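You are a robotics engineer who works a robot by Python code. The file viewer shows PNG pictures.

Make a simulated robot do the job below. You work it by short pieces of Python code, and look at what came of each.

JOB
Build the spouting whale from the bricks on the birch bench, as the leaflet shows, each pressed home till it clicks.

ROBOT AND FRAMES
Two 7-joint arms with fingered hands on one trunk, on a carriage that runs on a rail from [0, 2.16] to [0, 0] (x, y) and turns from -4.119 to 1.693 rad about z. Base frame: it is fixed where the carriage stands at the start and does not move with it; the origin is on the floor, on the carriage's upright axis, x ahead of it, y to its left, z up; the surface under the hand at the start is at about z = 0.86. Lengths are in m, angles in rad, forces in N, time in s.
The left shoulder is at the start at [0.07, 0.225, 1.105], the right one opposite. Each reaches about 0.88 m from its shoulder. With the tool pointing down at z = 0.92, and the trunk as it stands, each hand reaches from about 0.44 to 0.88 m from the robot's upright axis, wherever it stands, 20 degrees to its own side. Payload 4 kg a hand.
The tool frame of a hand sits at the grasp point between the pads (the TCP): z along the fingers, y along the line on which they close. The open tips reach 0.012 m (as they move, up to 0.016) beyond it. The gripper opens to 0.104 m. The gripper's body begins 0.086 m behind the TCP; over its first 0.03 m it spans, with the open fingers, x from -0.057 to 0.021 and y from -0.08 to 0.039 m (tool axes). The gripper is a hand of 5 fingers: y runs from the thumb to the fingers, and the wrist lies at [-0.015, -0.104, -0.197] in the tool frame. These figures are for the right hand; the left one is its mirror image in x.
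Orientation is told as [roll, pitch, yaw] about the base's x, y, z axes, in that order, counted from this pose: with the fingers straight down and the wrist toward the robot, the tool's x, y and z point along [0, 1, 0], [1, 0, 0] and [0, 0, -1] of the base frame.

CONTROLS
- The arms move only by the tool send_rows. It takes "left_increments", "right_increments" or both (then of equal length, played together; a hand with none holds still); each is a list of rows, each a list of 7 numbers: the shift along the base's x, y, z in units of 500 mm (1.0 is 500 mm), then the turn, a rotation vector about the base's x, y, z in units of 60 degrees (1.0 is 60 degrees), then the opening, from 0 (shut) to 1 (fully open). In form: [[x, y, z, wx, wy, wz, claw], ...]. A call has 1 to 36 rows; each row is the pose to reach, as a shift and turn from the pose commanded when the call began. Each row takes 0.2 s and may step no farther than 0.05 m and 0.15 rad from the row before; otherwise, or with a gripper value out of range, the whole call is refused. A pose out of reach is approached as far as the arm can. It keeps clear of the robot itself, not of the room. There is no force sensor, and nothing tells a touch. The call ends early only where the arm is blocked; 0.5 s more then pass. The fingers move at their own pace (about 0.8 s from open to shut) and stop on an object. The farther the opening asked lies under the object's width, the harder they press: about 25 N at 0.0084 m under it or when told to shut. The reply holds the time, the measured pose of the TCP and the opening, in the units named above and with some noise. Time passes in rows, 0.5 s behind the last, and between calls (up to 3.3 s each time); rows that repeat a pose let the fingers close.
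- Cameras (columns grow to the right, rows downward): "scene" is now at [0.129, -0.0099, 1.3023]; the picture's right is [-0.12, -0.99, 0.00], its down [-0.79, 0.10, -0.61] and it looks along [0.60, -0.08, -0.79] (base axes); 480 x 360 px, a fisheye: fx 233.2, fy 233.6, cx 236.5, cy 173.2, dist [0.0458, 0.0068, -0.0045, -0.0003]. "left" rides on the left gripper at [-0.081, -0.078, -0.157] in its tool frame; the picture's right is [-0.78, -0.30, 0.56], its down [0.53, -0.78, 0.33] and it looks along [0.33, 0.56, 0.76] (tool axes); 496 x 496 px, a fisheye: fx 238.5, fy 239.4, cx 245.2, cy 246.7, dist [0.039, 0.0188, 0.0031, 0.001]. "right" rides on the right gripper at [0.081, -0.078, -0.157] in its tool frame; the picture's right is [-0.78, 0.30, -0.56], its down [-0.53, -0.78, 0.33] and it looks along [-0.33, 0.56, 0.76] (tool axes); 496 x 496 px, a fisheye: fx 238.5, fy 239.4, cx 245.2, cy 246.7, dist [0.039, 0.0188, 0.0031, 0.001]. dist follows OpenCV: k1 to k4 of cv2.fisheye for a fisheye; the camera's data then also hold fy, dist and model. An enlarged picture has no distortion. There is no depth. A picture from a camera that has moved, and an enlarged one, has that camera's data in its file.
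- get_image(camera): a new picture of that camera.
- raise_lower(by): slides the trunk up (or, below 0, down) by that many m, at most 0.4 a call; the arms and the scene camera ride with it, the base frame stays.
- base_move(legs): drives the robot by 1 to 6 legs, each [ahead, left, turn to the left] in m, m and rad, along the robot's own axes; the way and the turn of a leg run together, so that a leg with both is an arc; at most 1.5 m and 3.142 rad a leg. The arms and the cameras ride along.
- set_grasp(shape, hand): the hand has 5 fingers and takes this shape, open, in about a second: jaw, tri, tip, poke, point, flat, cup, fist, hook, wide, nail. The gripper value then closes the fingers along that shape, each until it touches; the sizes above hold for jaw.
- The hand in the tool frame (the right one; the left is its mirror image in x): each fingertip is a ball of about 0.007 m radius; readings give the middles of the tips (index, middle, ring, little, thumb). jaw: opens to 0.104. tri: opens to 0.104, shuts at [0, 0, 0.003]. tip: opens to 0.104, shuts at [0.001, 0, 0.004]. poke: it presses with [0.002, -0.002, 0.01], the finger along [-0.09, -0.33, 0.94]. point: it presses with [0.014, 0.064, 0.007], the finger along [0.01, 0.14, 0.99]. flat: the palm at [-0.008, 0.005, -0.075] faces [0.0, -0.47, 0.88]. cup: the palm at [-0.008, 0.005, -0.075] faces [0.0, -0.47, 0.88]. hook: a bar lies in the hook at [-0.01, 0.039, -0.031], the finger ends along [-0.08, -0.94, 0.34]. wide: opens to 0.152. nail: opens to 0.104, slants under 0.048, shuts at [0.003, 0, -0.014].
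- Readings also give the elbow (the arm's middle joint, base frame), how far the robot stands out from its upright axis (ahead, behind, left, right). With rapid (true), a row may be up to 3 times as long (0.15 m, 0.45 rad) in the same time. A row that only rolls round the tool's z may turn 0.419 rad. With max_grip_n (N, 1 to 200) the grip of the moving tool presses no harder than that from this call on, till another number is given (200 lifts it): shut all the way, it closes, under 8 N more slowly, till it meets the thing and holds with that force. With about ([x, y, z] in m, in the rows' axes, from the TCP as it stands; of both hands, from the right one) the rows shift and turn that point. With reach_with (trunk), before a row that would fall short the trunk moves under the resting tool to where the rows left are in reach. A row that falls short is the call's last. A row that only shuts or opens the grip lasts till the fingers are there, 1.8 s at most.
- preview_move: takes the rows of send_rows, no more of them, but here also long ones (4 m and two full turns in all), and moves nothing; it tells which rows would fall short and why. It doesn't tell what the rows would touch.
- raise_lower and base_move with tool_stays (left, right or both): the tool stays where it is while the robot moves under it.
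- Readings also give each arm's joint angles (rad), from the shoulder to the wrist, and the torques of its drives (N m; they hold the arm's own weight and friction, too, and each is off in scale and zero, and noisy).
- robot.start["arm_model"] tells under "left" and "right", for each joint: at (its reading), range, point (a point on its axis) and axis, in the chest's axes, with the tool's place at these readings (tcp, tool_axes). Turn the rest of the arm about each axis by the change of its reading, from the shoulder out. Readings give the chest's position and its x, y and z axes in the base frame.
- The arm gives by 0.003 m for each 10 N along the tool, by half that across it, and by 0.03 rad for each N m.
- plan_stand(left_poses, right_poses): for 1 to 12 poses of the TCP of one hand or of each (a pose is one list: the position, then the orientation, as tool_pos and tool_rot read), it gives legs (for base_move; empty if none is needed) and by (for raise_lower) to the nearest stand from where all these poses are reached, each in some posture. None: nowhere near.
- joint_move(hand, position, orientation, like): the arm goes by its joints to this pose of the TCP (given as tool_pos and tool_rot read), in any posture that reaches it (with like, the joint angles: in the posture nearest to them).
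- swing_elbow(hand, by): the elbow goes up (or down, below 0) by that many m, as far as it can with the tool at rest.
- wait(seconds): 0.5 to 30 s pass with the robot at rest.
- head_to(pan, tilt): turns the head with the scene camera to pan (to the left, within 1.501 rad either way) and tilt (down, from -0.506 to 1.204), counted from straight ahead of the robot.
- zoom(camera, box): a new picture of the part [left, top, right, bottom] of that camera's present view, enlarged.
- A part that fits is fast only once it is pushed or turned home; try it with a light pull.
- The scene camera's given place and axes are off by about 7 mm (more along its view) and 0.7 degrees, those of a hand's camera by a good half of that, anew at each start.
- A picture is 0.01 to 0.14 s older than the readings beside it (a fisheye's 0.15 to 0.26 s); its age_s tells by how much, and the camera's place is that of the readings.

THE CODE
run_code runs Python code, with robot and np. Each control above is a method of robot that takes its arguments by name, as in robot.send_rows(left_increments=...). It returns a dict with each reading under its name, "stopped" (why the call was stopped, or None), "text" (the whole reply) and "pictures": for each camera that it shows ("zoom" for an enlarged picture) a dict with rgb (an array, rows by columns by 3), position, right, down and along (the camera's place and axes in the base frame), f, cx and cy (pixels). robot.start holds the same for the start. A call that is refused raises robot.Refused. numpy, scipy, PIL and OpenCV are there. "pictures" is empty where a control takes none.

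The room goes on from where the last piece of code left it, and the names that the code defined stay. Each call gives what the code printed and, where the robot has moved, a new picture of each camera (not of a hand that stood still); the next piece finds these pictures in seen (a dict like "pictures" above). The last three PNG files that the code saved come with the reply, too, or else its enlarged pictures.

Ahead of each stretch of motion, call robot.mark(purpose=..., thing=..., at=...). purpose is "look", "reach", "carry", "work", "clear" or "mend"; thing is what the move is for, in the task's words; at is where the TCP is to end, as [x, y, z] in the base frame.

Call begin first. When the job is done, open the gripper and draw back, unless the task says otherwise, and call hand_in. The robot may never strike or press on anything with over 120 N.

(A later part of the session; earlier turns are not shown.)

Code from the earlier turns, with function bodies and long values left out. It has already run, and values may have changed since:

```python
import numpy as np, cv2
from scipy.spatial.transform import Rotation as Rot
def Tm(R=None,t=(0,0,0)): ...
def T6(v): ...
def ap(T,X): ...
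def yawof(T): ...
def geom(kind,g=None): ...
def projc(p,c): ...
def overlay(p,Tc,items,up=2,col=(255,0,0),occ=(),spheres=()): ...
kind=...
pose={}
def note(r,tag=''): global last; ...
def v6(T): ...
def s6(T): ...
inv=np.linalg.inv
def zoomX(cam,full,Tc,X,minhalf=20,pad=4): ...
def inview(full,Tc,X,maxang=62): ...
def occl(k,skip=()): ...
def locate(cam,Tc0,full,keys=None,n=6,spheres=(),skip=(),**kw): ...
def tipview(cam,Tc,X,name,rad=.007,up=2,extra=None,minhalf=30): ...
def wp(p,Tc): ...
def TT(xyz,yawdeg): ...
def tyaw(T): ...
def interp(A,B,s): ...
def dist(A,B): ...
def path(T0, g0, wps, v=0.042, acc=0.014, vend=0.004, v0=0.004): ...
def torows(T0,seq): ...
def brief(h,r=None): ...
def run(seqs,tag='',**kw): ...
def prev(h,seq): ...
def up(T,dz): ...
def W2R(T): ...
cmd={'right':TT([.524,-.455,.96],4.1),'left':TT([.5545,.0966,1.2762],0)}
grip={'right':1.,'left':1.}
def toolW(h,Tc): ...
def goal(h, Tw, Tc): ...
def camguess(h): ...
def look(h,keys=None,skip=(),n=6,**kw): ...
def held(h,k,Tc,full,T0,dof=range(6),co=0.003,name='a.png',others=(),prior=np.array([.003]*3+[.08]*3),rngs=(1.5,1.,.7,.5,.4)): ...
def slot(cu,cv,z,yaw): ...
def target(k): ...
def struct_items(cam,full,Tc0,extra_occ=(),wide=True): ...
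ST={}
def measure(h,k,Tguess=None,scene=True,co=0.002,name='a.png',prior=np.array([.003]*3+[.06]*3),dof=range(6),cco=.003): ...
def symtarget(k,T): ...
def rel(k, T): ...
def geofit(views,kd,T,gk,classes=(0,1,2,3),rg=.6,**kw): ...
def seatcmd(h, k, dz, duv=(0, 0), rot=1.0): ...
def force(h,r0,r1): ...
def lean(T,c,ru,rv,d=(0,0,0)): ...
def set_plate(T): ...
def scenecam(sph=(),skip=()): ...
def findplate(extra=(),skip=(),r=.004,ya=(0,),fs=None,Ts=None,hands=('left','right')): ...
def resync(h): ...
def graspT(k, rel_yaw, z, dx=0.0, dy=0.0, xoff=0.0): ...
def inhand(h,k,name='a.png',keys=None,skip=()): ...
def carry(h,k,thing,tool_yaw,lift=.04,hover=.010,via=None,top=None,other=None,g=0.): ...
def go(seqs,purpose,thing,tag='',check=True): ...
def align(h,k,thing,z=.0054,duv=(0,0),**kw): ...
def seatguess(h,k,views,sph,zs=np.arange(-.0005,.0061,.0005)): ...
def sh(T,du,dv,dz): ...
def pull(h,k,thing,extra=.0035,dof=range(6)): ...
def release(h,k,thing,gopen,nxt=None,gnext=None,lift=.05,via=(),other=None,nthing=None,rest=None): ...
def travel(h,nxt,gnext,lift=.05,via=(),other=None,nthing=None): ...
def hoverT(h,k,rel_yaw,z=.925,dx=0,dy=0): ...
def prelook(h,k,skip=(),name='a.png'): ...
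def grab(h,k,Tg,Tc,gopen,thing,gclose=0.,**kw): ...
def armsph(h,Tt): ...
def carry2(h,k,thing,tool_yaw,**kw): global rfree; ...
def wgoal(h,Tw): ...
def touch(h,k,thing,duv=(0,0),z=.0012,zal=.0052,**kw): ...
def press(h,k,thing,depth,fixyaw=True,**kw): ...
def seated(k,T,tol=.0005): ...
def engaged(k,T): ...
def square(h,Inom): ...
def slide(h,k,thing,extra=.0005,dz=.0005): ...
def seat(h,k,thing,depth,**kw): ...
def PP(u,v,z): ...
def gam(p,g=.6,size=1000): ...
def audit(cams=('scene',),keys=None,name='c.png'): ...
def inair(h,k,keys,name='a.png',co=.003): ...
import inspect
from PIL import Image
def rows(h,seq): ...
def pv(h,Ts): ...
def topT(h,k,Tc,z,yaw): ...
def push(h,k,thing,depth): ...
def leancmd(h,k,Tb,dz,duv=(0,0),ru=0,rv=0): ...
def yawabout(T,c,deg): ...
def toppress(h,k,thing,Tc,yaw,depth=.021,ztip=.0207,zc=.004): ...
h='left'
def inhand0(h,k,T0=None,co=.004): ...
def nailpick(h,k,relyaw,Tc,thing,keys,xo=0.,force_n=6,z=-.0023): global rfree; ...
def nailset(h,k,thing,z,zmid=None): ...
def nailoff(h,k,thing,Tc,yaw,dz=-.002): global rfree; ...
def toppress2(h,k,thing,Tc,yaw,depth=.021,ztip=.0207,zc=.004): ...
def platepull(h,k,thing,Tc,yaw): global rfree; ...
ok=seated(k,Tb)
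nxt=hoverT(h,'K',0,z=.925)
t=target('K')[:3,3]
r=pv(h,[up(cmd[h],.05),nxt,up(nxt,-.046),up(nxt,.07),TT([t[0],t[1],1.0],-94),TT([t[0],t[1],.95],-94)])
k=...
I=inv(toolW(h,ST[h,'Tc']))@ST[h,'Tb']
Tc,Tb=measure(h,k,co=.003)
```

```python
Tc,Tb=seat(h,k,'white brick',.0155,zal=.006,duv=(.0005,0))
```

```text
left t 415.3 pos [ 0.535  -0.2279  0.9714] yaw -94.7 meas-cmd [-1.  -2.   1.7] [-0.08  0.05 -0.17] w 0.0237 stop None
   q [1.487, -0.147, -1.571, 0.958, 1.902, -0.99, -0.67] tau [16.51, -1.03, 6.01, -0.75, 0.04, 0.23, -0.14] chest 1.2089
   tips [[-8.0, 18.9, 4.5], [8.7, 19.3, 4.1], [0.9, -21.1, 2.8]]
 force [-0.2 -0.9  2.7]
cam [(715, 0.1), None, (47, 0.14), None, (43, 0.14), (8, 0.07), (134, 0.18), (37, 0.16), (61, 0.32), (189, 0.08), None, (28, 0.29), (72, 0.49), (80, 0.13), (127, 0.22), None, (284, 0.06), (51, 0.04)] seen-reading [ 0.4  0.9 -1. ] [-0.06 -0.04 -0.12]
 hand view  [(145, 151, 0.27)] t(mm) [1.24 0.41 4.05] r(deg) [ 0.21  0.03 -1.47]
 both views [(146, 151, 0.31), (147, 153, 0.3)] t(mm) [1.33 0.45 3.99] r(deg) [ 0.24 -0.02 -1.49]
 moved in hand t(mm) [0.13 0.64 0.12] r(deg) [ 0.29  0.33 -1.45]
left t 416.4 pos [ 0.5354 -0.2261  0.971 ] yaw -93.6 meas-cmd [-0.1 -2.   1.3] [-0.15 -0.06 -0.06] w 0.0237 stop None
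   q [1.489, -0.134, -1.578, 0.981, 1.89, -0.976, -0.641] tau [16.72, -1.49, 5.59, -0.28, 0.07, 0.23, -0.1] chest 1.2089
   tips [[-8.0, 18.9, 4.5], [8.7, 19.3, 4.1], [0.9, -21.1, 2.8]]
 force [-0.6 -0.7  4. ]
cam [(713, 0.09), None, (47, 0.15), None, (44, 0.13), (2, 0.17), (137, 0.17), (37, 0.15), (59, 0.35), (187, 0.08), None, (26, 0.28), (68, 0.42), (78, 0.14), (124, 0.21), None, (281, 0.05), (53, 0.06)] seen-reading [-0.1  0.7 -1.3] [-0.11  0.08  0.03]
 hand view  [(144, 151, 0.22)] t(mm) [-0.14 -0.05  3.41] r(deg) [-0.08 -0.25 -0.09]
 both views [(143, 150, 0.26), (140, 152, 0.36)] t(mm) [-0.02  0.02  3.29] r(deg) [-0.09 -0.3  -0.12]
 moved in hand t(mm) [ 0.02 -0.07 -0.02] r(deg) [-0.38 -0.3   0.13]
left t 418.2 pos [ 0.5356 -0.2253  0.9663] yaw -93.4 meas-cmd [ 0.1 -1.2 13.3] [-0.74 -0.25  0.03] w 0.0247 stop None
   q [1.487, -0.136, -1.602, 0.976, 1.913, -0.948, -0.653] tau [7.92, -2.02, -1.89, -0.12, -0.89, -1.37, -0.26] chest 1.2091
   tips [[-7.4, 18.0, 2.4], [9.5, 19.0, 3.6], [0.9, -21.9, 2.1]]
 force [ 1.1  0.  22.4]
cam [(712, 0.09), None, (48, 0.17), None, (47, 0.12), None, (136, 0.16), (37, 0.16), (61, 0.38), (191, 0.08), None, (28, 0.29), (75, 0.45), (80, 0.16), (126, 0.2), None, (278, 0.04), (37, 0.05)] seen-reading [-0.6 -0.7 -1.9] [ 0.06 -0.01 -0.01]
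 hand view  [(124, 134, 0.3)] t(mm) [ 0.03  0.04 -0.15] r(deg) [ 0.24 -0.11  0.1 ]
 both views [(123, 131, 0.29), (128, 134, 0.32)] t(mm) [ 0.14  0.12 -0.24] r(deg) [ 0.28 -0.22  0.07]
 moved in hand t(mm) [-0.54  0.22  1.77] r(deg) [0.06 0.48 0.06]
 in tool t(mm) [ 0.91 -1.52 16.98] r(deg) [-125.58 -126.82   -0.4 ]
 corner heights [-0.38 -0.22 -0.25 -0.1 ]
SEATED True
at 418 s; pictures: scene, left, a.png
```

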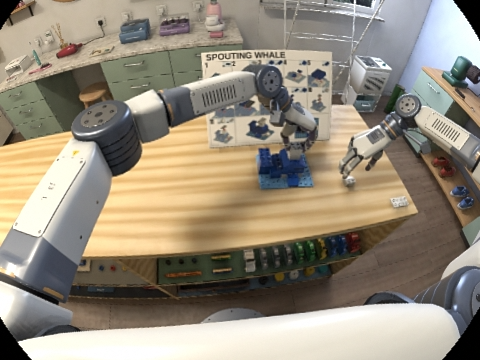

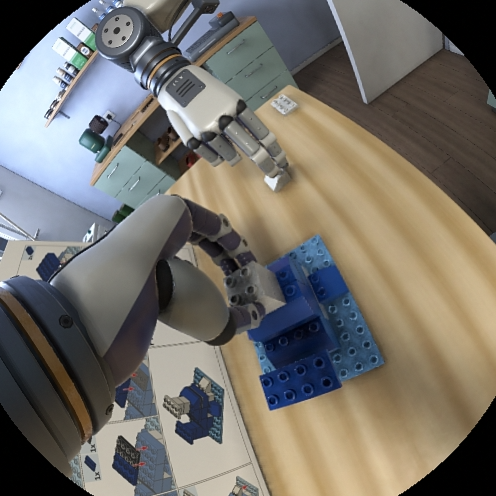

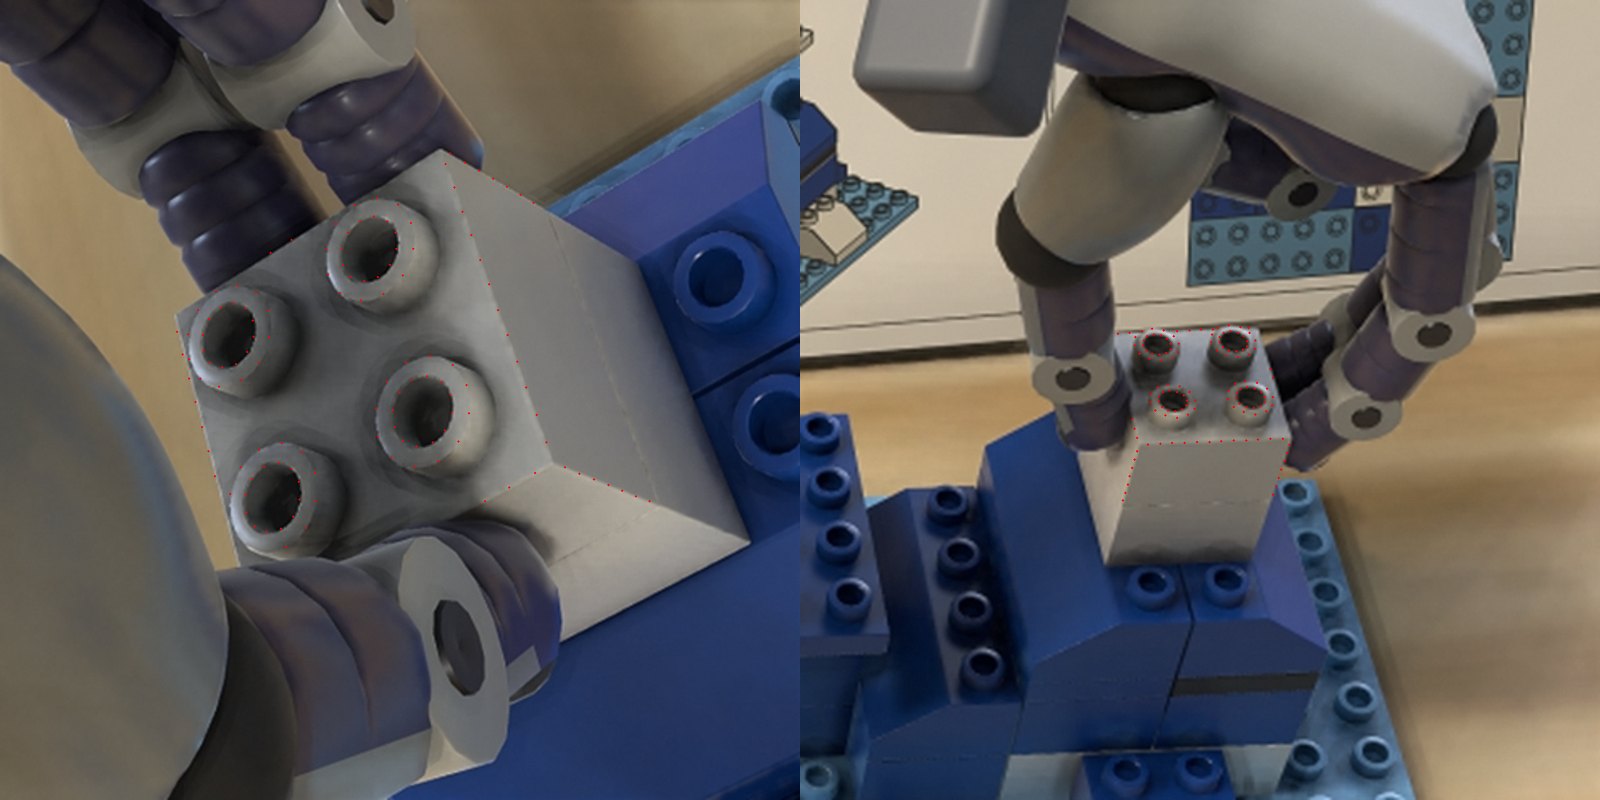

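```python
Tc,Tb=pull(h,k,'white brick'); ok=seated(k,Tb); print(ok)
park=TT([.46,.07,1.0],-62)
if ok:
    release(h,k,'white brick',.44)
    go({h:path(cmd[h],grip[h],[(up(cmd[h],.052),.44,.03),(park,.8,0)],vend=.002)},'clear','white brick')
    h='right'; k='Q'
    note(robot.set_grasp(shape='tip',hand=h)); grip[h]=1.
    findplate(r=.005,ya=(-1,0,1))
    Tc=prelook(h,k,name='b.png')
    print(s6(inv(pose['PL'])@target(k)), geom(kind[k])[3])
```

```text
left t 419.3 pos [ 0.5361 -0.2238  0.97  ] yaw -93.6 meas-cmd [ 0.6  0.3 -0.8] [-0.14  0.11 -0.15] w 0.0244 stop None
   q [1.496, -0.131, -1.593, 0.984, 1.909, -0.965, -0.644] tau [19.16, -2.16, 7.27, -0.07, 0.57, 0.54, -0.1] chest 1.2079
   tips [[-7.5, 18.7, 2.4], [9.5, 19.0, 3.6], [1.2, -21.5, 2.9]]
 rose 3.7 force [ 0.  -0.5 -1.6]
cam [(714, 0.1), None, (47, 0.16), None, (47, 0.14), None, (136, 0.13), (37, 0.14), (56, 0.4), (191, 0.06), None, (26, 0.29), (70, 0.49), (81, 0.13), (124, 0.21), None, (282, 0.05), (40, 0.05)] seen-reading [-0.9 -2.3 -4.1] [ 0.21 -0.45  0.46]
 hand view  [(131, 147, 0.29)] t(mm) [-0.05  0.05 -0.11] r(deg) [ 0.2  -0.2   0.08]
 both views [(125, 132, 0.31), (122, 133, 0.46)] t(mm) [ 0.11  0.14 -0.27] r(deg) [ 0.17 -0.32  0.05]
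 moved in hand t(mm) [ 0.12 -0.17 -1.53] r(deg) [-0.13 -0.85 -0.32]
 corner heights [-0.41 -0.31 -0.23 -0.14]
True
left t 420.8 pos [ 0.536  -0.2234  0.9672] yaw -93.6 meas-cmd [ 0.5  0.7 -0.1] [-0.14  0.11 -0.15] w 0.0472 stop None
   q [1.491, -0.133, -1.593, 0.983, 1.906, -0.963, -0.648] tau [17.68, -2.7, 6.94, 0.0, 0.44, 0.5, -0.07] chest 1.208
   tips [[-8.5, 30.1, 3.4], [9.3, 29.9, 2.8], [0.0, -31.0, 3.1]]
left t 423.6 pos [0.4618 0.0685 1.0018] yaw -61.7 meas-cmd [ 1.8 -1.5  1.8] [-0.05 -0.03  0.35] w 0.0812 stop None
   q [1.77, 0.829, -1.827, 2.114, 1.471, -0.778, 0.262] tau [13.5, -3.96, 7.38, -0.47, -0.12, 0.54, 0.03] chest 1.2056
   tips [[-9.2, 49.6, 3.6], [8.7, 47.9, 2.4], [0.4, -49.2, 3.1]]
plate moved t(mm) [-2.25  0.75  0.  ] r(deg) [ 0.    0.   -0.86] [(831, 856, 0.19)] [ 0.5377 -0.2067  0.858 ] -94.91
cam {'T': (309, np.float64(0.04)), 'Q': (146, np.float64(0.07)), 'PL': (446, np.float64(0.07))}
  seen-reading [-1.8  0.7 -0.2] [0.09 0.24 0.01]  seen-cmd [-2.4  0.4 -0.4]
 part Q [(145, 152, 0.46)] t(mm) [-0.02 -0.09  0.  ] r(deg) [0.   0.   0.11]
t(mm) [64.   0.   6.4] r(deg) [ 0.  0. 90.] [[-0.0158  0.    ]
 [ 0.0158  0.    ]
 [ 0.0158  0.019 ]
 [ 0.      0.019 ]
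 [-0.0158  0.0064]]
at 427 s; pictures: scene, right, left, a.png, b.png
```

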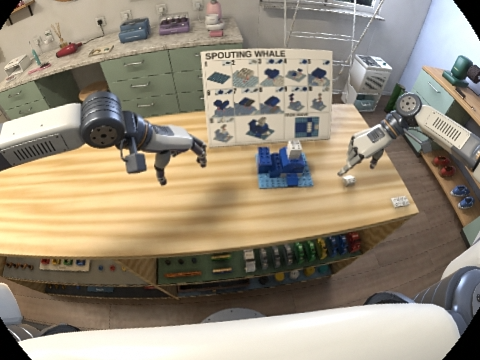

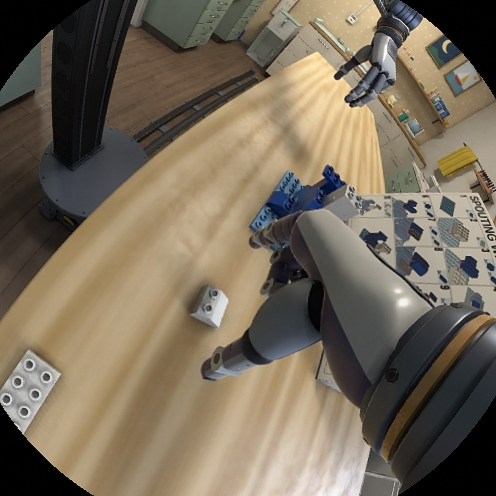

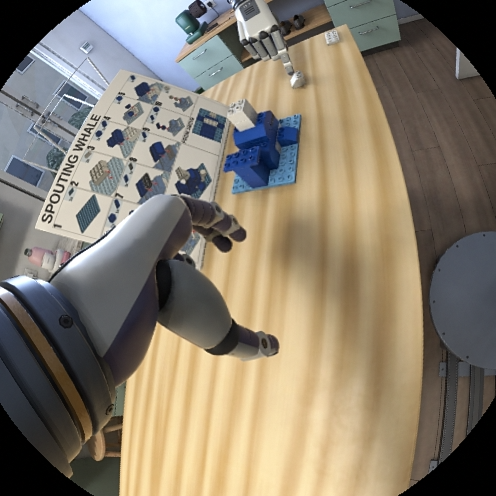

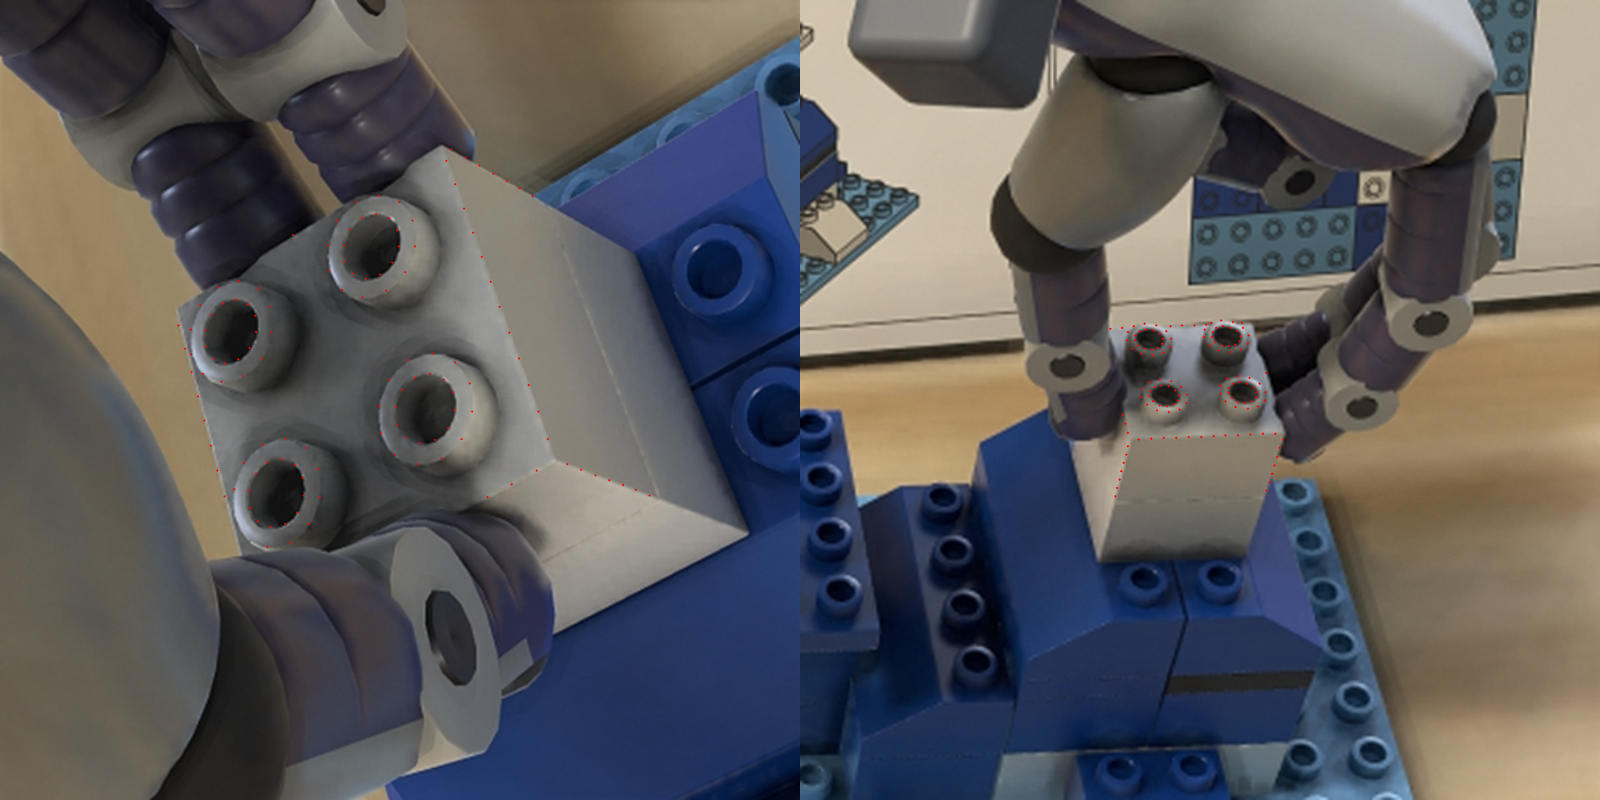

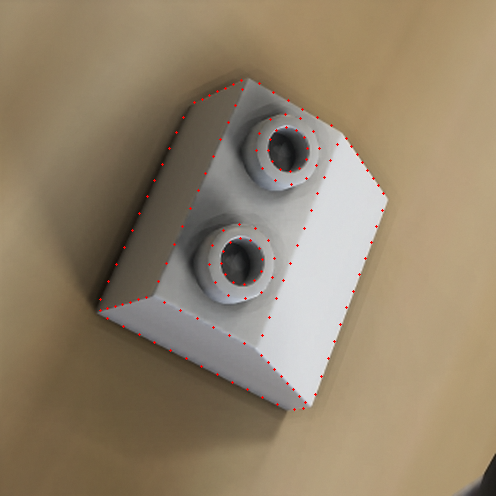

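```python
from PIL import ImageDraw
TcL,fullL,_=look('left',keys=['PL','Q','T'])
Tt=toolW('right',Tc)
p=zoomX('left',fullL,TcL,ap(Tt,[[-.06,0,.03],[.06,0,.03],[-.06,0,-.13],[.06,0,-.13]]),pad=4)
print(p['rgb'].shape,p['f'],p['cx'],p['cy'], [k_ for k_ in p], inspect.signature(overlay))
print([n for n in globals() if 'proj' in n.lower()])
```

```text
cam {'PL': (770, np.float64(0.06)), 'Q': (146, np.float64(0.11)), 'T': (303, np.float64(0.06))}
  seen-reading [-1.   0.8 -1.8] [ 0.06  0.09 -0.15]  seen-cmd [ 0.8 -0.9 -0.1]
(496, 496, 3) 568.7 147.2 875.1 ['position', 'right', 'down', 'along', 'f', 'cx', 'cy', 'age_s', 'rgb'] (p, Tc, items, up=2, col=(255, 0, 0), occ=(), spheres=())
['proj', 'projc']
at 430 s; pictures: 1781_zoom.png, 1782_zoom.png, 1783_zoom.png
```

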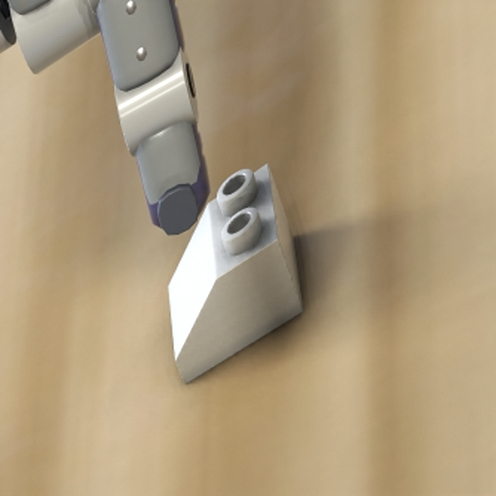

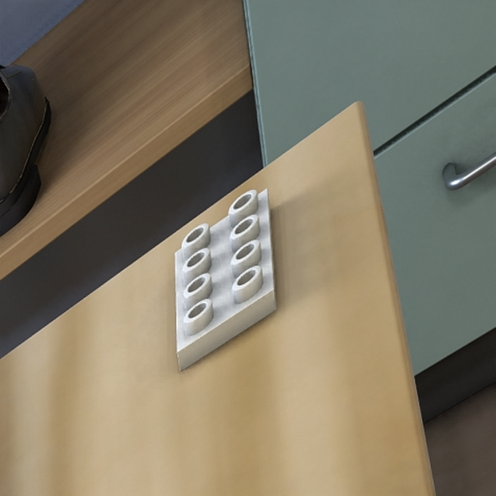

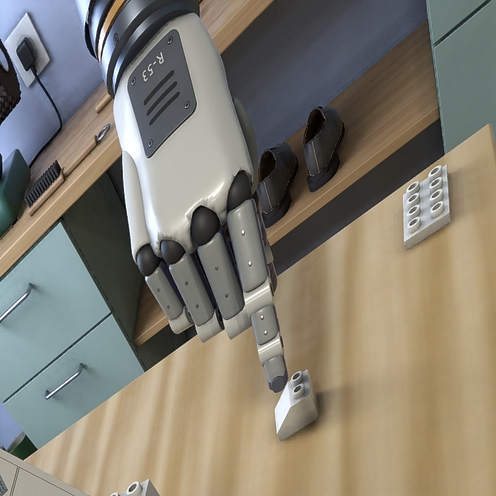

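```python
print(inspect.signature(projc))
def pj(p,Tc,X):
    Y=ap(inv(Tc),X); return np.c_[p['f']*Y[:,0]/Y[:,2]+p['cx'],p['f']*Y[:,1]/Y[:,2]+p['cy']]
im=Image.fromarray(p['rgb']).resize((1488,1488),Image.LANCZOS); d=ImageDraw.Draw(im)
for y,cl in ((.03,'red'),(-.03,'yellow')):
    prof=[(.013,y,.0195),(.013,y,-.0317),(.029,y,-.0445),(.029,y,-.087),(.061,y,-.087)]
    q=pj(p,TcL,ap(Tt,prof))*3+1; d.line([tuple(x) for x in q],fill=cl,width=2)
    q=pj(p,TcL,ap(Tt,[(0,y,.02),(0,y,-.12)]))*3+1; d.line([tuple(x) for x in q],fill=cl,width=1)
im.crop((400,300,1200,1300)).save('a.png')
```

```text
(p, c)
at 430 s; pictures: a.png
```

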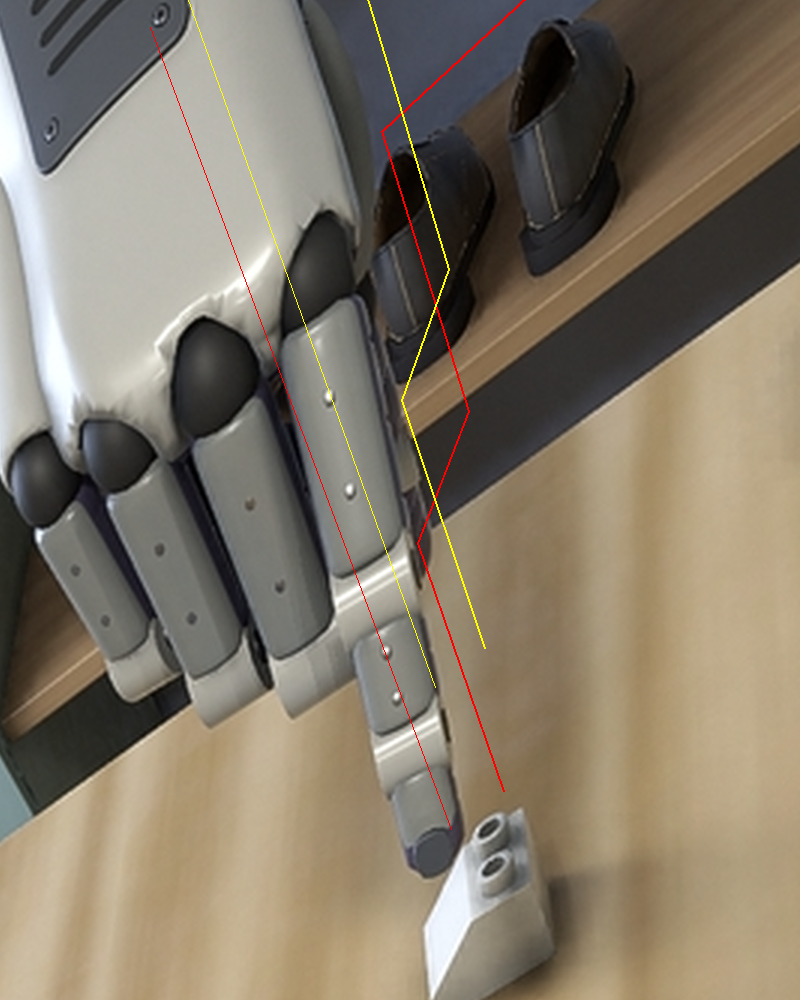

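```python
def leanT(T,deg,c=(0,0,.0035)):
    C=Tm(None,c); return T@C@Tm(Rot.from_euler('y',deg,degrees=True).as_matrix())@inv(C)
Tg=leanT(graspT(k,0,.0195,dy=.0025),13); Inom=inv(Tg)@pose[k]; print(s6(Inom), Tg[:3,2], pose[k][:3,1])
Tpl=target(k)@inv(Inom)
r=pv(h,[wgoal(h,up(Tg,.03)),wgoal(h,Tg),wgoal(h,up(Tg,.03)),wgoal(h,sh(Tpl,.035,0,.025)),wgoal(h,up(Tpl,-.016))])
print(Tpl[:3,3],Tpl[:3,2])
```

```text
t(mm) [-6.04  0.   18.53] r(deg) [120.4  120.4   13.72] [-0.2239 -0.0217 -0.9744] [-0.9953 -0.0965  0.    ]
every row is in reach
right fingertips at the last pose, as now bent (base frame): [[0.591, -0.274, 0.866], [0.527, -0.289, 0.912], [0.523, -0.307, 0.916], [0.521, -0.32, 0.92], [0.473, -0.265, 0.866]]
[ 0.5324 -0.2687  0.8838] [ 0.0192  0.2241 -0.9744]
at 432 s; pictures: scene
```

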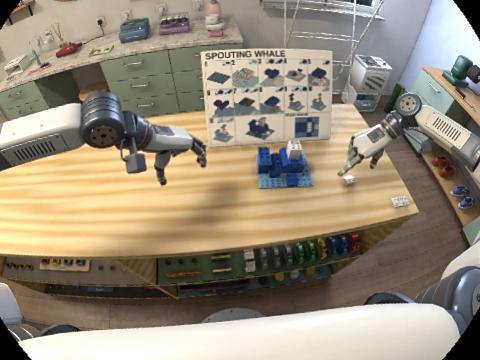

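```python
grab(h,k,Tg,Tc,.48,'white slope')
note(robot.wait(seconds=.5))
inhand0(h,k)
print(s6(inv(Inom)@inv(toolW(h,ST[h,'Tc']))@ST[h,'Tb']))
```

```text
right t 435.6 pos [ 0.4718 -0.4013  0.8776] yaw 95.5 meas-cmd [ 1.7  0.5 -0.2] [-0.14 -0.24 -0.04] w 0.0248 stop None
   q [1.375, 1.108, -1.71, 1.243, 2.243, -1.463, -1.602] tau [14.76, 3.21, 6.53, -0.01, 0.68, -0.35, 0.09] chest 1.2056
   tips [[0.0, 19.1, 3.5], [-8.8, -4.0, -52.6], [-0.1, -19.3, 3.7]]
held Q [(116, 120, 0.51)] pos [ 0.4714 -0.3999  0.8591] rpy [-0.3   0.58 95.67]
 in tool t(mm) [-3.97 -0.42 18.06] r(deg) [120.67 120.27  13.97]
t(mm) [-0.42  1.91  0.92] r(deg) [-0.02  0.18  0.21]
at 436 s; pictures: scene, right, b.png
```

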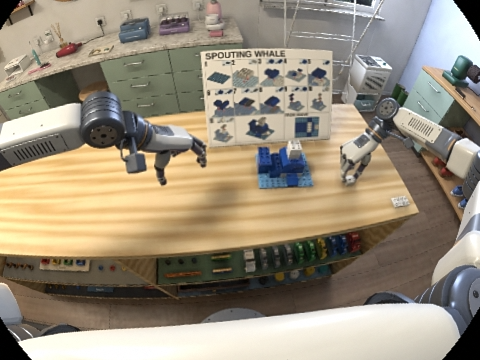

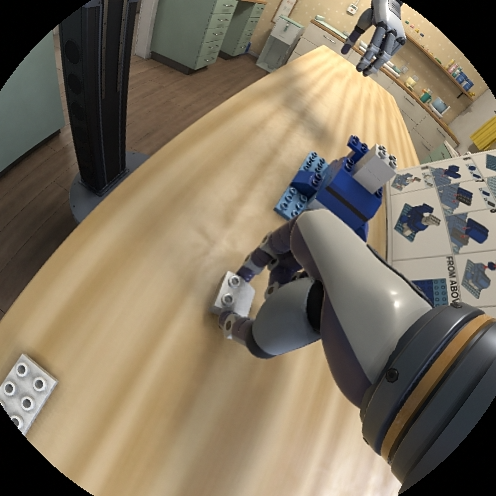

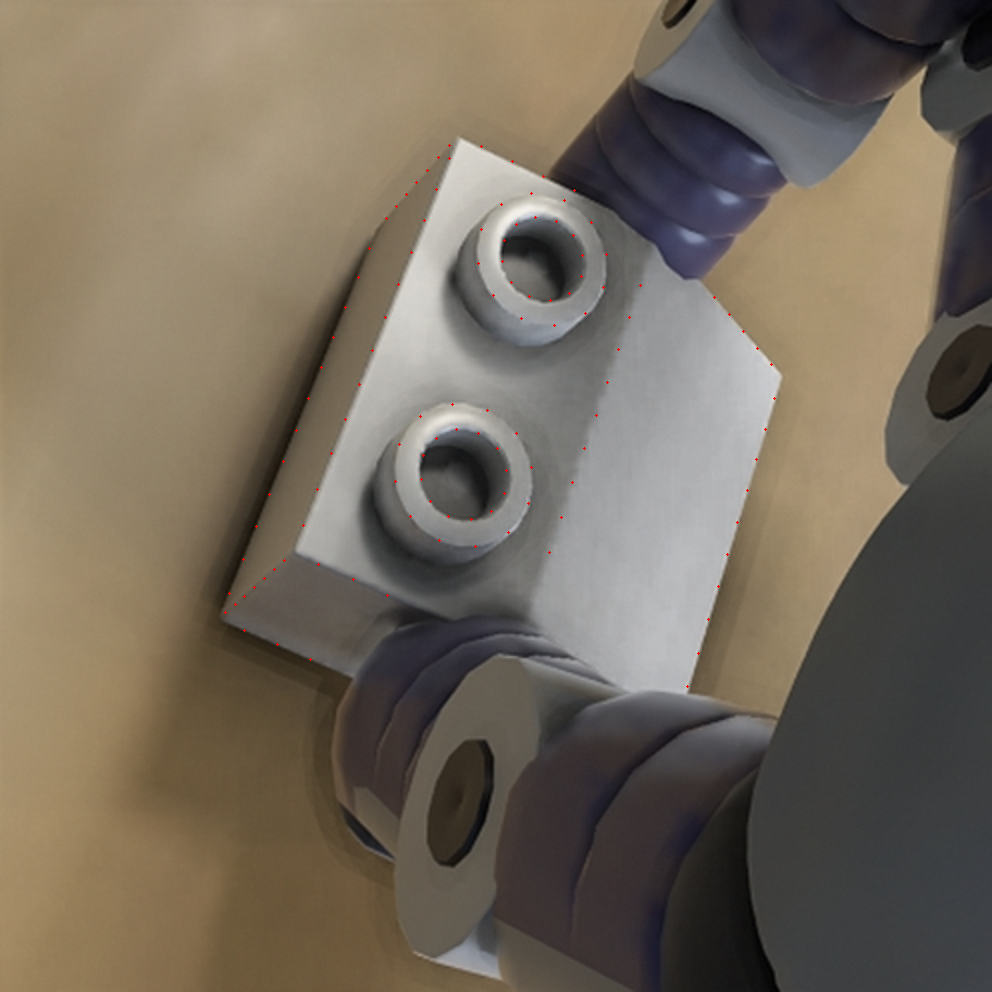

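```python
Th=seatcmd(h,k,.010,(.0045,0)); print(Th[:3,3],Th[:3,2],np.degrees(yawof(Th))-90)
via=sh(Th,.032,0,.010)
seq=path(cmd[h],0.,[(up(cmd[h],.03),0.,.015),(via,0.,.02),(Th,0.,0)],vend=.002)
for T_,g_ in seq[::2]: print(np.round(T_[:3,3],4),round(np.degrees(yawof(T_))-90,1))
assert abs(np.degrees(yawof(Th))-90+5)<12
go({h:seq},'carry','white slope','carry Q'); rfree=note(robot.wait(seconds=.5))
Tc,Tb=measure(h,k,co=.003)
print(' in tool',s6(inv(toolW(h,Tc))@Tb))
```

```text
[ 0.5308 -0.2777  0.8931] [ 0.026   0.2278 -0.9734] -5.001592308147508
[ 0.4701 -0.4018  0.8884] -264.6
[ 0.4752 -0.3937  0.9074] 86.6
[ 0.4837 -0.3801  0.9067] 71.8
[ 0.4922 -0.3666  0.906 ] 57.1
[ 0.5007 -0.3531  0.9053] 42.4
[ 0.5092 -0.3395  0.9046] 27.7
[ 0.5177 -0.326   0.9039] 12.9
[ 0.5256 -0.3135  0.9033] -0.7
[ 0.5303 -0.2841  0.8951] -5.0
right t 440.2 pos [ 0.5312 -0.2775  0.8942] yaw -5.0 meas-cmd [0.4 0.2 1.1] [-0.23  0.19  0.04] w 0.0241 stop None
   q [1.468, 1.222, -1.845, 2.019, 0.798, -0.761, 1.321] tau [12.54, 2.19, 7.1, 0.49, -0.39, 0.54, 0.04] chest 1.2052
   tips [[0.9, 18.5, 4.5], [-9.3, -2.9, -57.8], [0.5, -19.7, 3.0]]
cam [(660, 0.16), None, (50, 0.09), (17, 0.03), (38, 0.34), None, (128, 0.1), (38, 0.12), (38, 0.1), (183, 0.13), (27, 0.34), (28, 0.23), (26, 0.37), (79, 0.11), (96, 0.17), (34, 0.2), (273, 0.06), (39, 0.14), (137, 0.04)] seen-reading [-1.4  1.3 -0.5] [-0.03 -0.13 -0.17]
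 hand view  [(100, 113, 0.24)] t(mm) [ 5.17 -2.49 10.47] r(deg) [ 0.04  0.13 -0.35]
 both views [(103, 115, 0.29), (65, 75, 0.33)] t(mm) [ 5.25 -2.37 10.23] r(deg) [ 0.02  0.02 -0.32]
 moved in hand t(mm) [ 0.03  0.42 -0.46] r(deg) [-0.06  0.1  -0.34]
 in tool t(mm) [-3.67 -0.38 18.6 ] r(deg) [120.3  120.63  14.09]
at 441 s; pictures: scene, right, a.png
```

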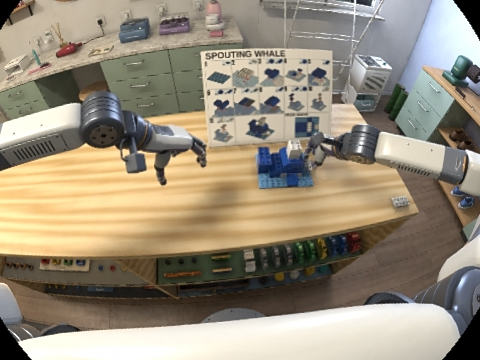

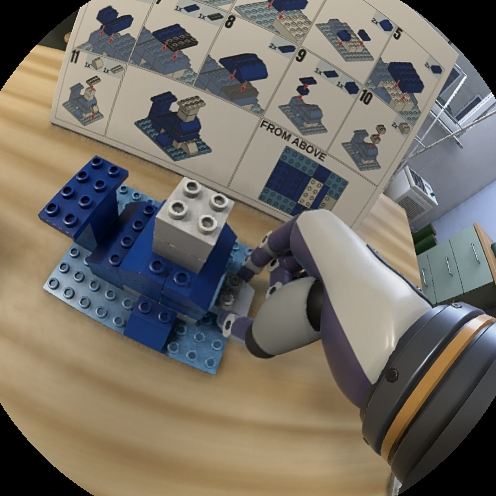

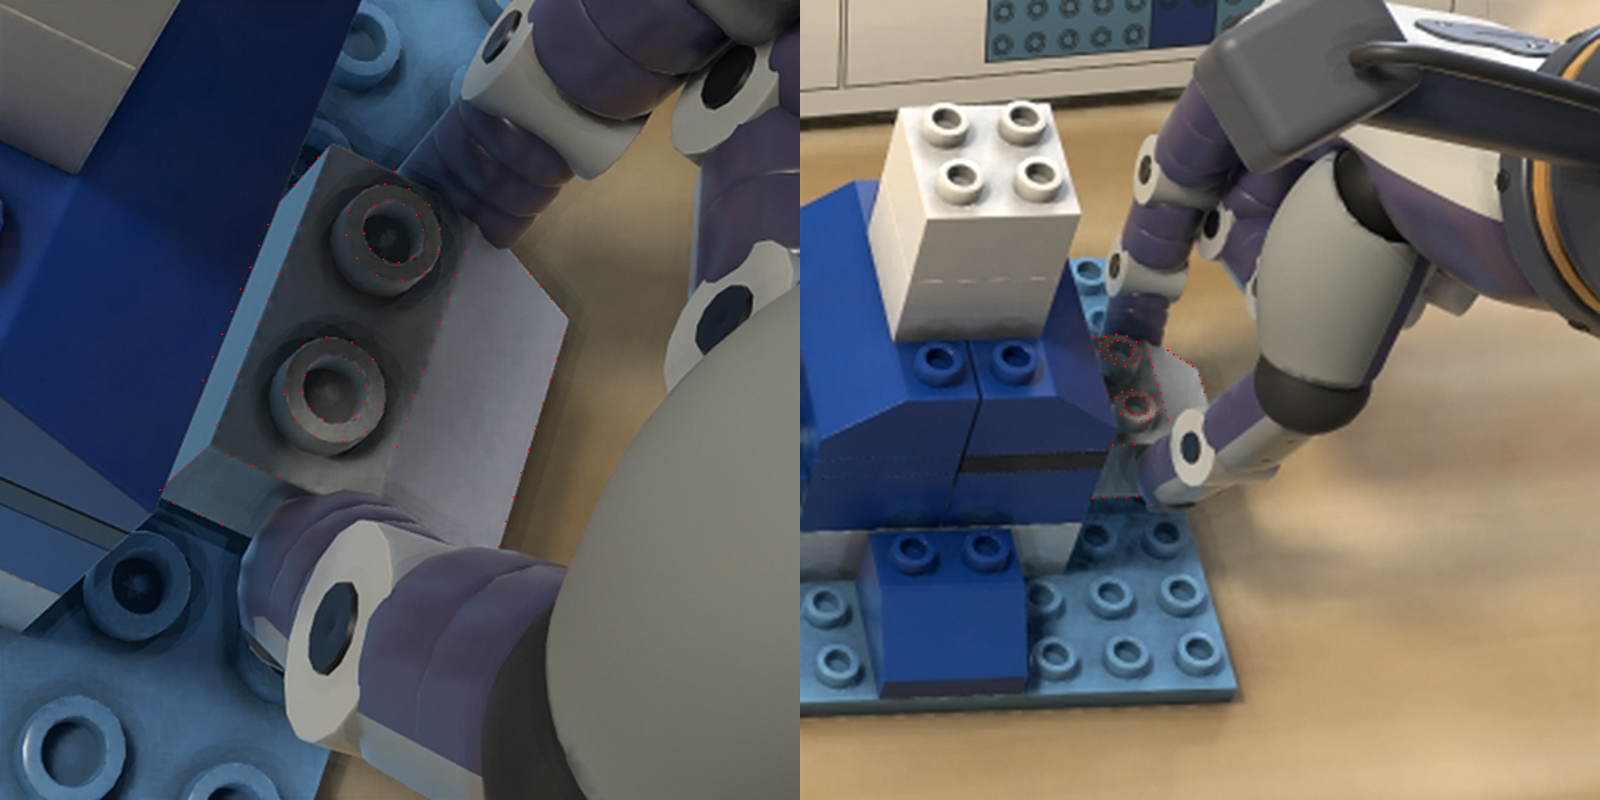

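```python
Tc,Tb=touch(h,k,'white slope',zal=.006)
if not engaged(k,Tb):
    v=v6(rel(k,Tb))*1000
    if v[2]<5 and np.hypot(v[0],v[1])<2: Tc,Tb=slide(h,k,'white slope')
print(engaged(k,Tb),' in tool',s6(inv(toolW(h,Tc))@Tb))
```

```text
right t 441.7 pos [ 0.5338 -0.2726  0.8868] yaw -4.9 meas-cmd [0.2 0.  2.8] [-0.1   0.04 -0.16] w 0.0241 stop None
   q [1.447, 1.201, -1.843, 2.005, 0.771, -0.754, 1.346] tau [10.91, 1.26, 6.44, -0.03, -0.44, 0.46, 0.08] chest 1.2053
   tips [[0.9, 18.5, 4.5], [-9.3, -2.9, -57.8], [0.5, -19.7, 3.0]]
 force [-0.8 -0.3  3.7]
cam [(650, 0.15), None, (50, 0.1), (16, 0.04), (38, 0.32), None, (125, 0.14), (38, 0.17), (38, 0.12), (184, 0.1), (30, 0.31), (28, 0.23), (26, 0.36), (76, 0.12), (96, 0.15), (35, 0.27), (274, 0.06), (38, 0.11), (111, 0.03)] seen-reading [-1.3  1.3 -0.2] [ 0.01 -0.06  0.03]
 hand view  [(58, 72, 0.2)] t(mm) [0.53 0.05 3.14] r(deg) [ 0.13 -0.55  0.01]
 both views [(56, 70, 0.21), (30, 34, 0.38)] t(mm) [0.73 0.39 2.49] r(deg) [ 0.27 -0.71 -0.02]
 moved in hand t(mm) [ 0.34 -0.53 -0.71] r(deg) [-0.76 -0.2   0.1 ]
right t 442.7 pos [ 0.5338 -0.2725  0.8867] yaw -4.9 meas-cmd [ 0.7 -1.1  2.7] [-0.1   0.04 -0.18] w 0.0241 stop None
   q [1.447, 1.201, -1.843, 2.005, 0.77, -0.754, 1.346] tau [11.22, 1.75, 6.0, 0.38, -0.35, 0.29, 0.04] chest 1.2053
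   tips [[0.9, 18.5, 4.5], [-9.3, -2.9, -57.8], [0.5, -19.7, 3.0]]
 force [-0.4 -0.4  3.6]
cam [(647, 0.15), None, (50, 0.09), (17, 0.03), (38, 0.31), None, (124, 0.13), (38, 0.16), (35, 0.11), (182, 0.1), (30, 0.3), (28, 0.23), (23, 0.4), (76, 0.13), (95, 0.15), (35, 0.29), (266, 0.06), (38, 0.12), (110, 0.04)] seen-reading [-1.3  1.2 -0.2] [ 0.01 -0.09  0.03]
 hand view  [(57, 72, 0.13)] t(mm) [0.53 0.08 3.03] r(deg) [ 0.14 -0.64  0.06]
 both views [(55, 70, 0.21), (30, 34, 0.4)] t(mm) [0.76 0.46 2.3 ] r(deg) [ 0.31 -0.82  0.03]
 moved in hand t(mm) [ 0.1  -0.09 -0.11] r(deg) [-0.12 -0.01  0.06]
False  in tool t(mm) [-4.46  0.05 19.27] r(deg) [119.91 119.87  14.76]
at 443 s; pictures: scene, right, a.png
```

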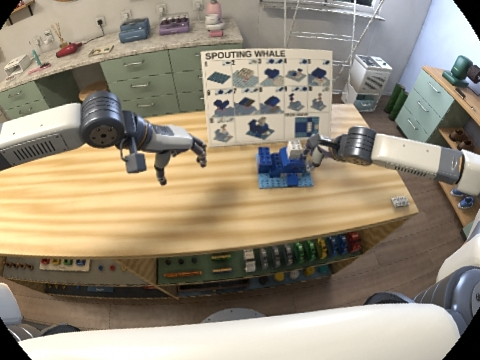

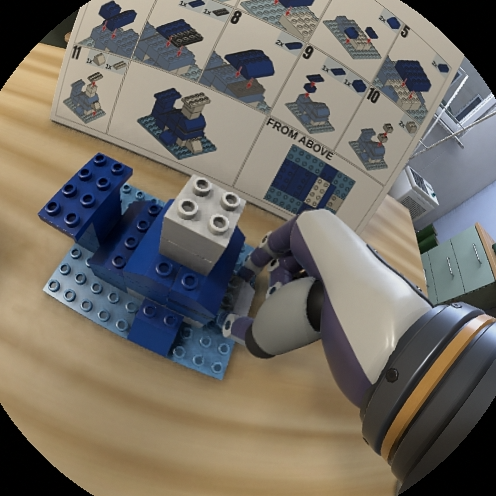

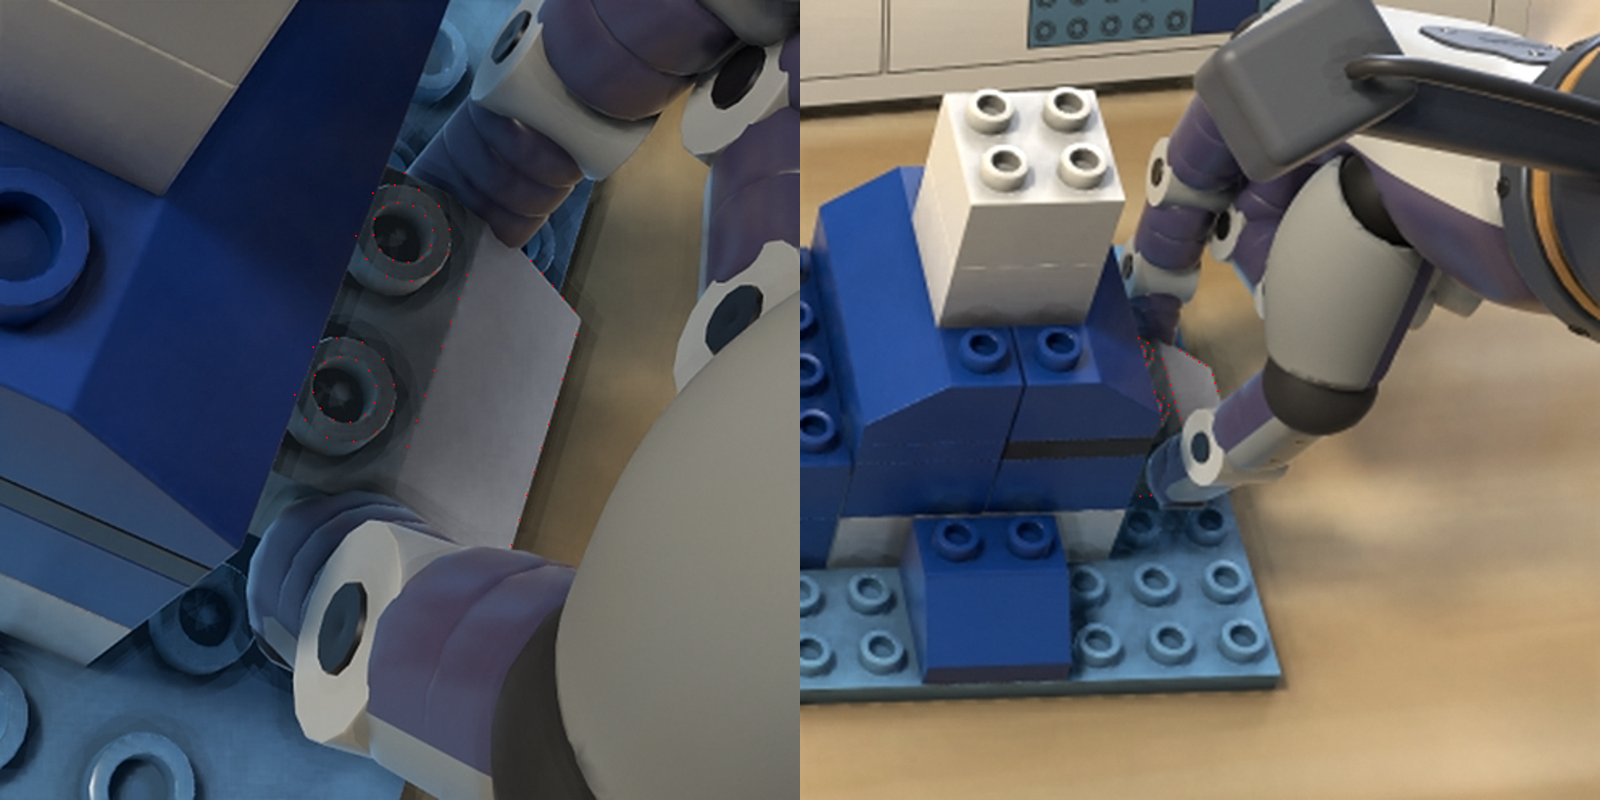

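```python
Ih=T6(np.r_[np.array([-3.67,-.38,18.6])/1000,np.radians([120.3,120.63,14.09])])
Tbh=toolW(h,Tc)@Ih; print('by the hover fit',s6(rel(k,Tbh)))
ST[h,'Tb']=Tbh; ST[h,'inh']=inv(Tc)@Tbh
ST[h,'T0']=sh(ST[h,'T0'],.00073,.00039,0)
T0=ST[h,'T0']; z0=cmd[h][2,3]-T0[2,3]; depth=.0155
robot.mark(purpose='work',thing='white slope',at=T0[:3,3].tolist())
n=int(np.ceil((z0+depth)/.0048)); seq=[(up(T0,z),0.) for z in list(np.linspace(z0,-depth,n+1)[1:])+[-depth]*2]
run({h:seq},'press Q'); print(' force',force(h,rfree,last))
Tc,Tb=measure(h,k,Tguess=up(target(k),.0003),co=0.0005); print(seated(k,Tb))
print('by the hover fit',s6(rel(k,toolW(h,Tc)@Ih)))
```

```text
by the hover fit t(mm) [0.15 0.02 3.12] r(deg) [ 0.1   0.06 -0.12]
right t 444.5 pos [ 0.5328 -0.2729  0.8807] yaw -4.8 meas-cmd [-0.8 -0.3 13.4] [ 0.2  -0.5  -0.05] w 0.0244 stop None
   q [1.424, 1.196, -1.838, 1.988, 0.749, -0.73, 1.354] tau [3.22, 1.17, -1.0, -0.6, 0.25, -1.06, -0.32] chest 1.2049
   tips [[2.0, 18.7, 2.7], [-9.3, -2.9, -57.8], [0.6, -21.2, 3.8]]
 force [-1.5 -0.3 20.3]
cam [(635, 0.15), None, (49, 0.12), (18, 0.05), (38, 0.34), None, (126, 0.12), (38, 0.16), (38, 0.09), (187, 0.11), (29, 0.27), (28, 0.23), (25, 0.31), (74, 0.13), (94, 0.15), (32, 0.18), (271, 0.06), (38, 0.1), (105, 0.04)] seen-reading [0.2 1.4 0.9] [-0.06 -0.16  0.01]
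 hand view  [(57, 69, 0.12)] t(mm) [ 0.49 -0.02  0.02] r(deg) [ 0.2  -0.52 -0.05]
 both views [(56, 68, 0.23), (23, 26, 0.28)] t(mm) [ 0.67  0.31 -0.58] r(deg) [ 0.33 -0.67 -0.05]
 moved in hand t(mm) [-0.49 -0.39  1.17] r(deg) [-1.01  0.35 -0.02]
 corner heights [-0.48 -0.85 -0.3  -0.67]
True
by the hover fit t(mm) [ 0.27  0.81 -1.74] r(deg) [ 0.69  0.34 -0.02]
at 445 s; pictures: scene, right, a.png
```

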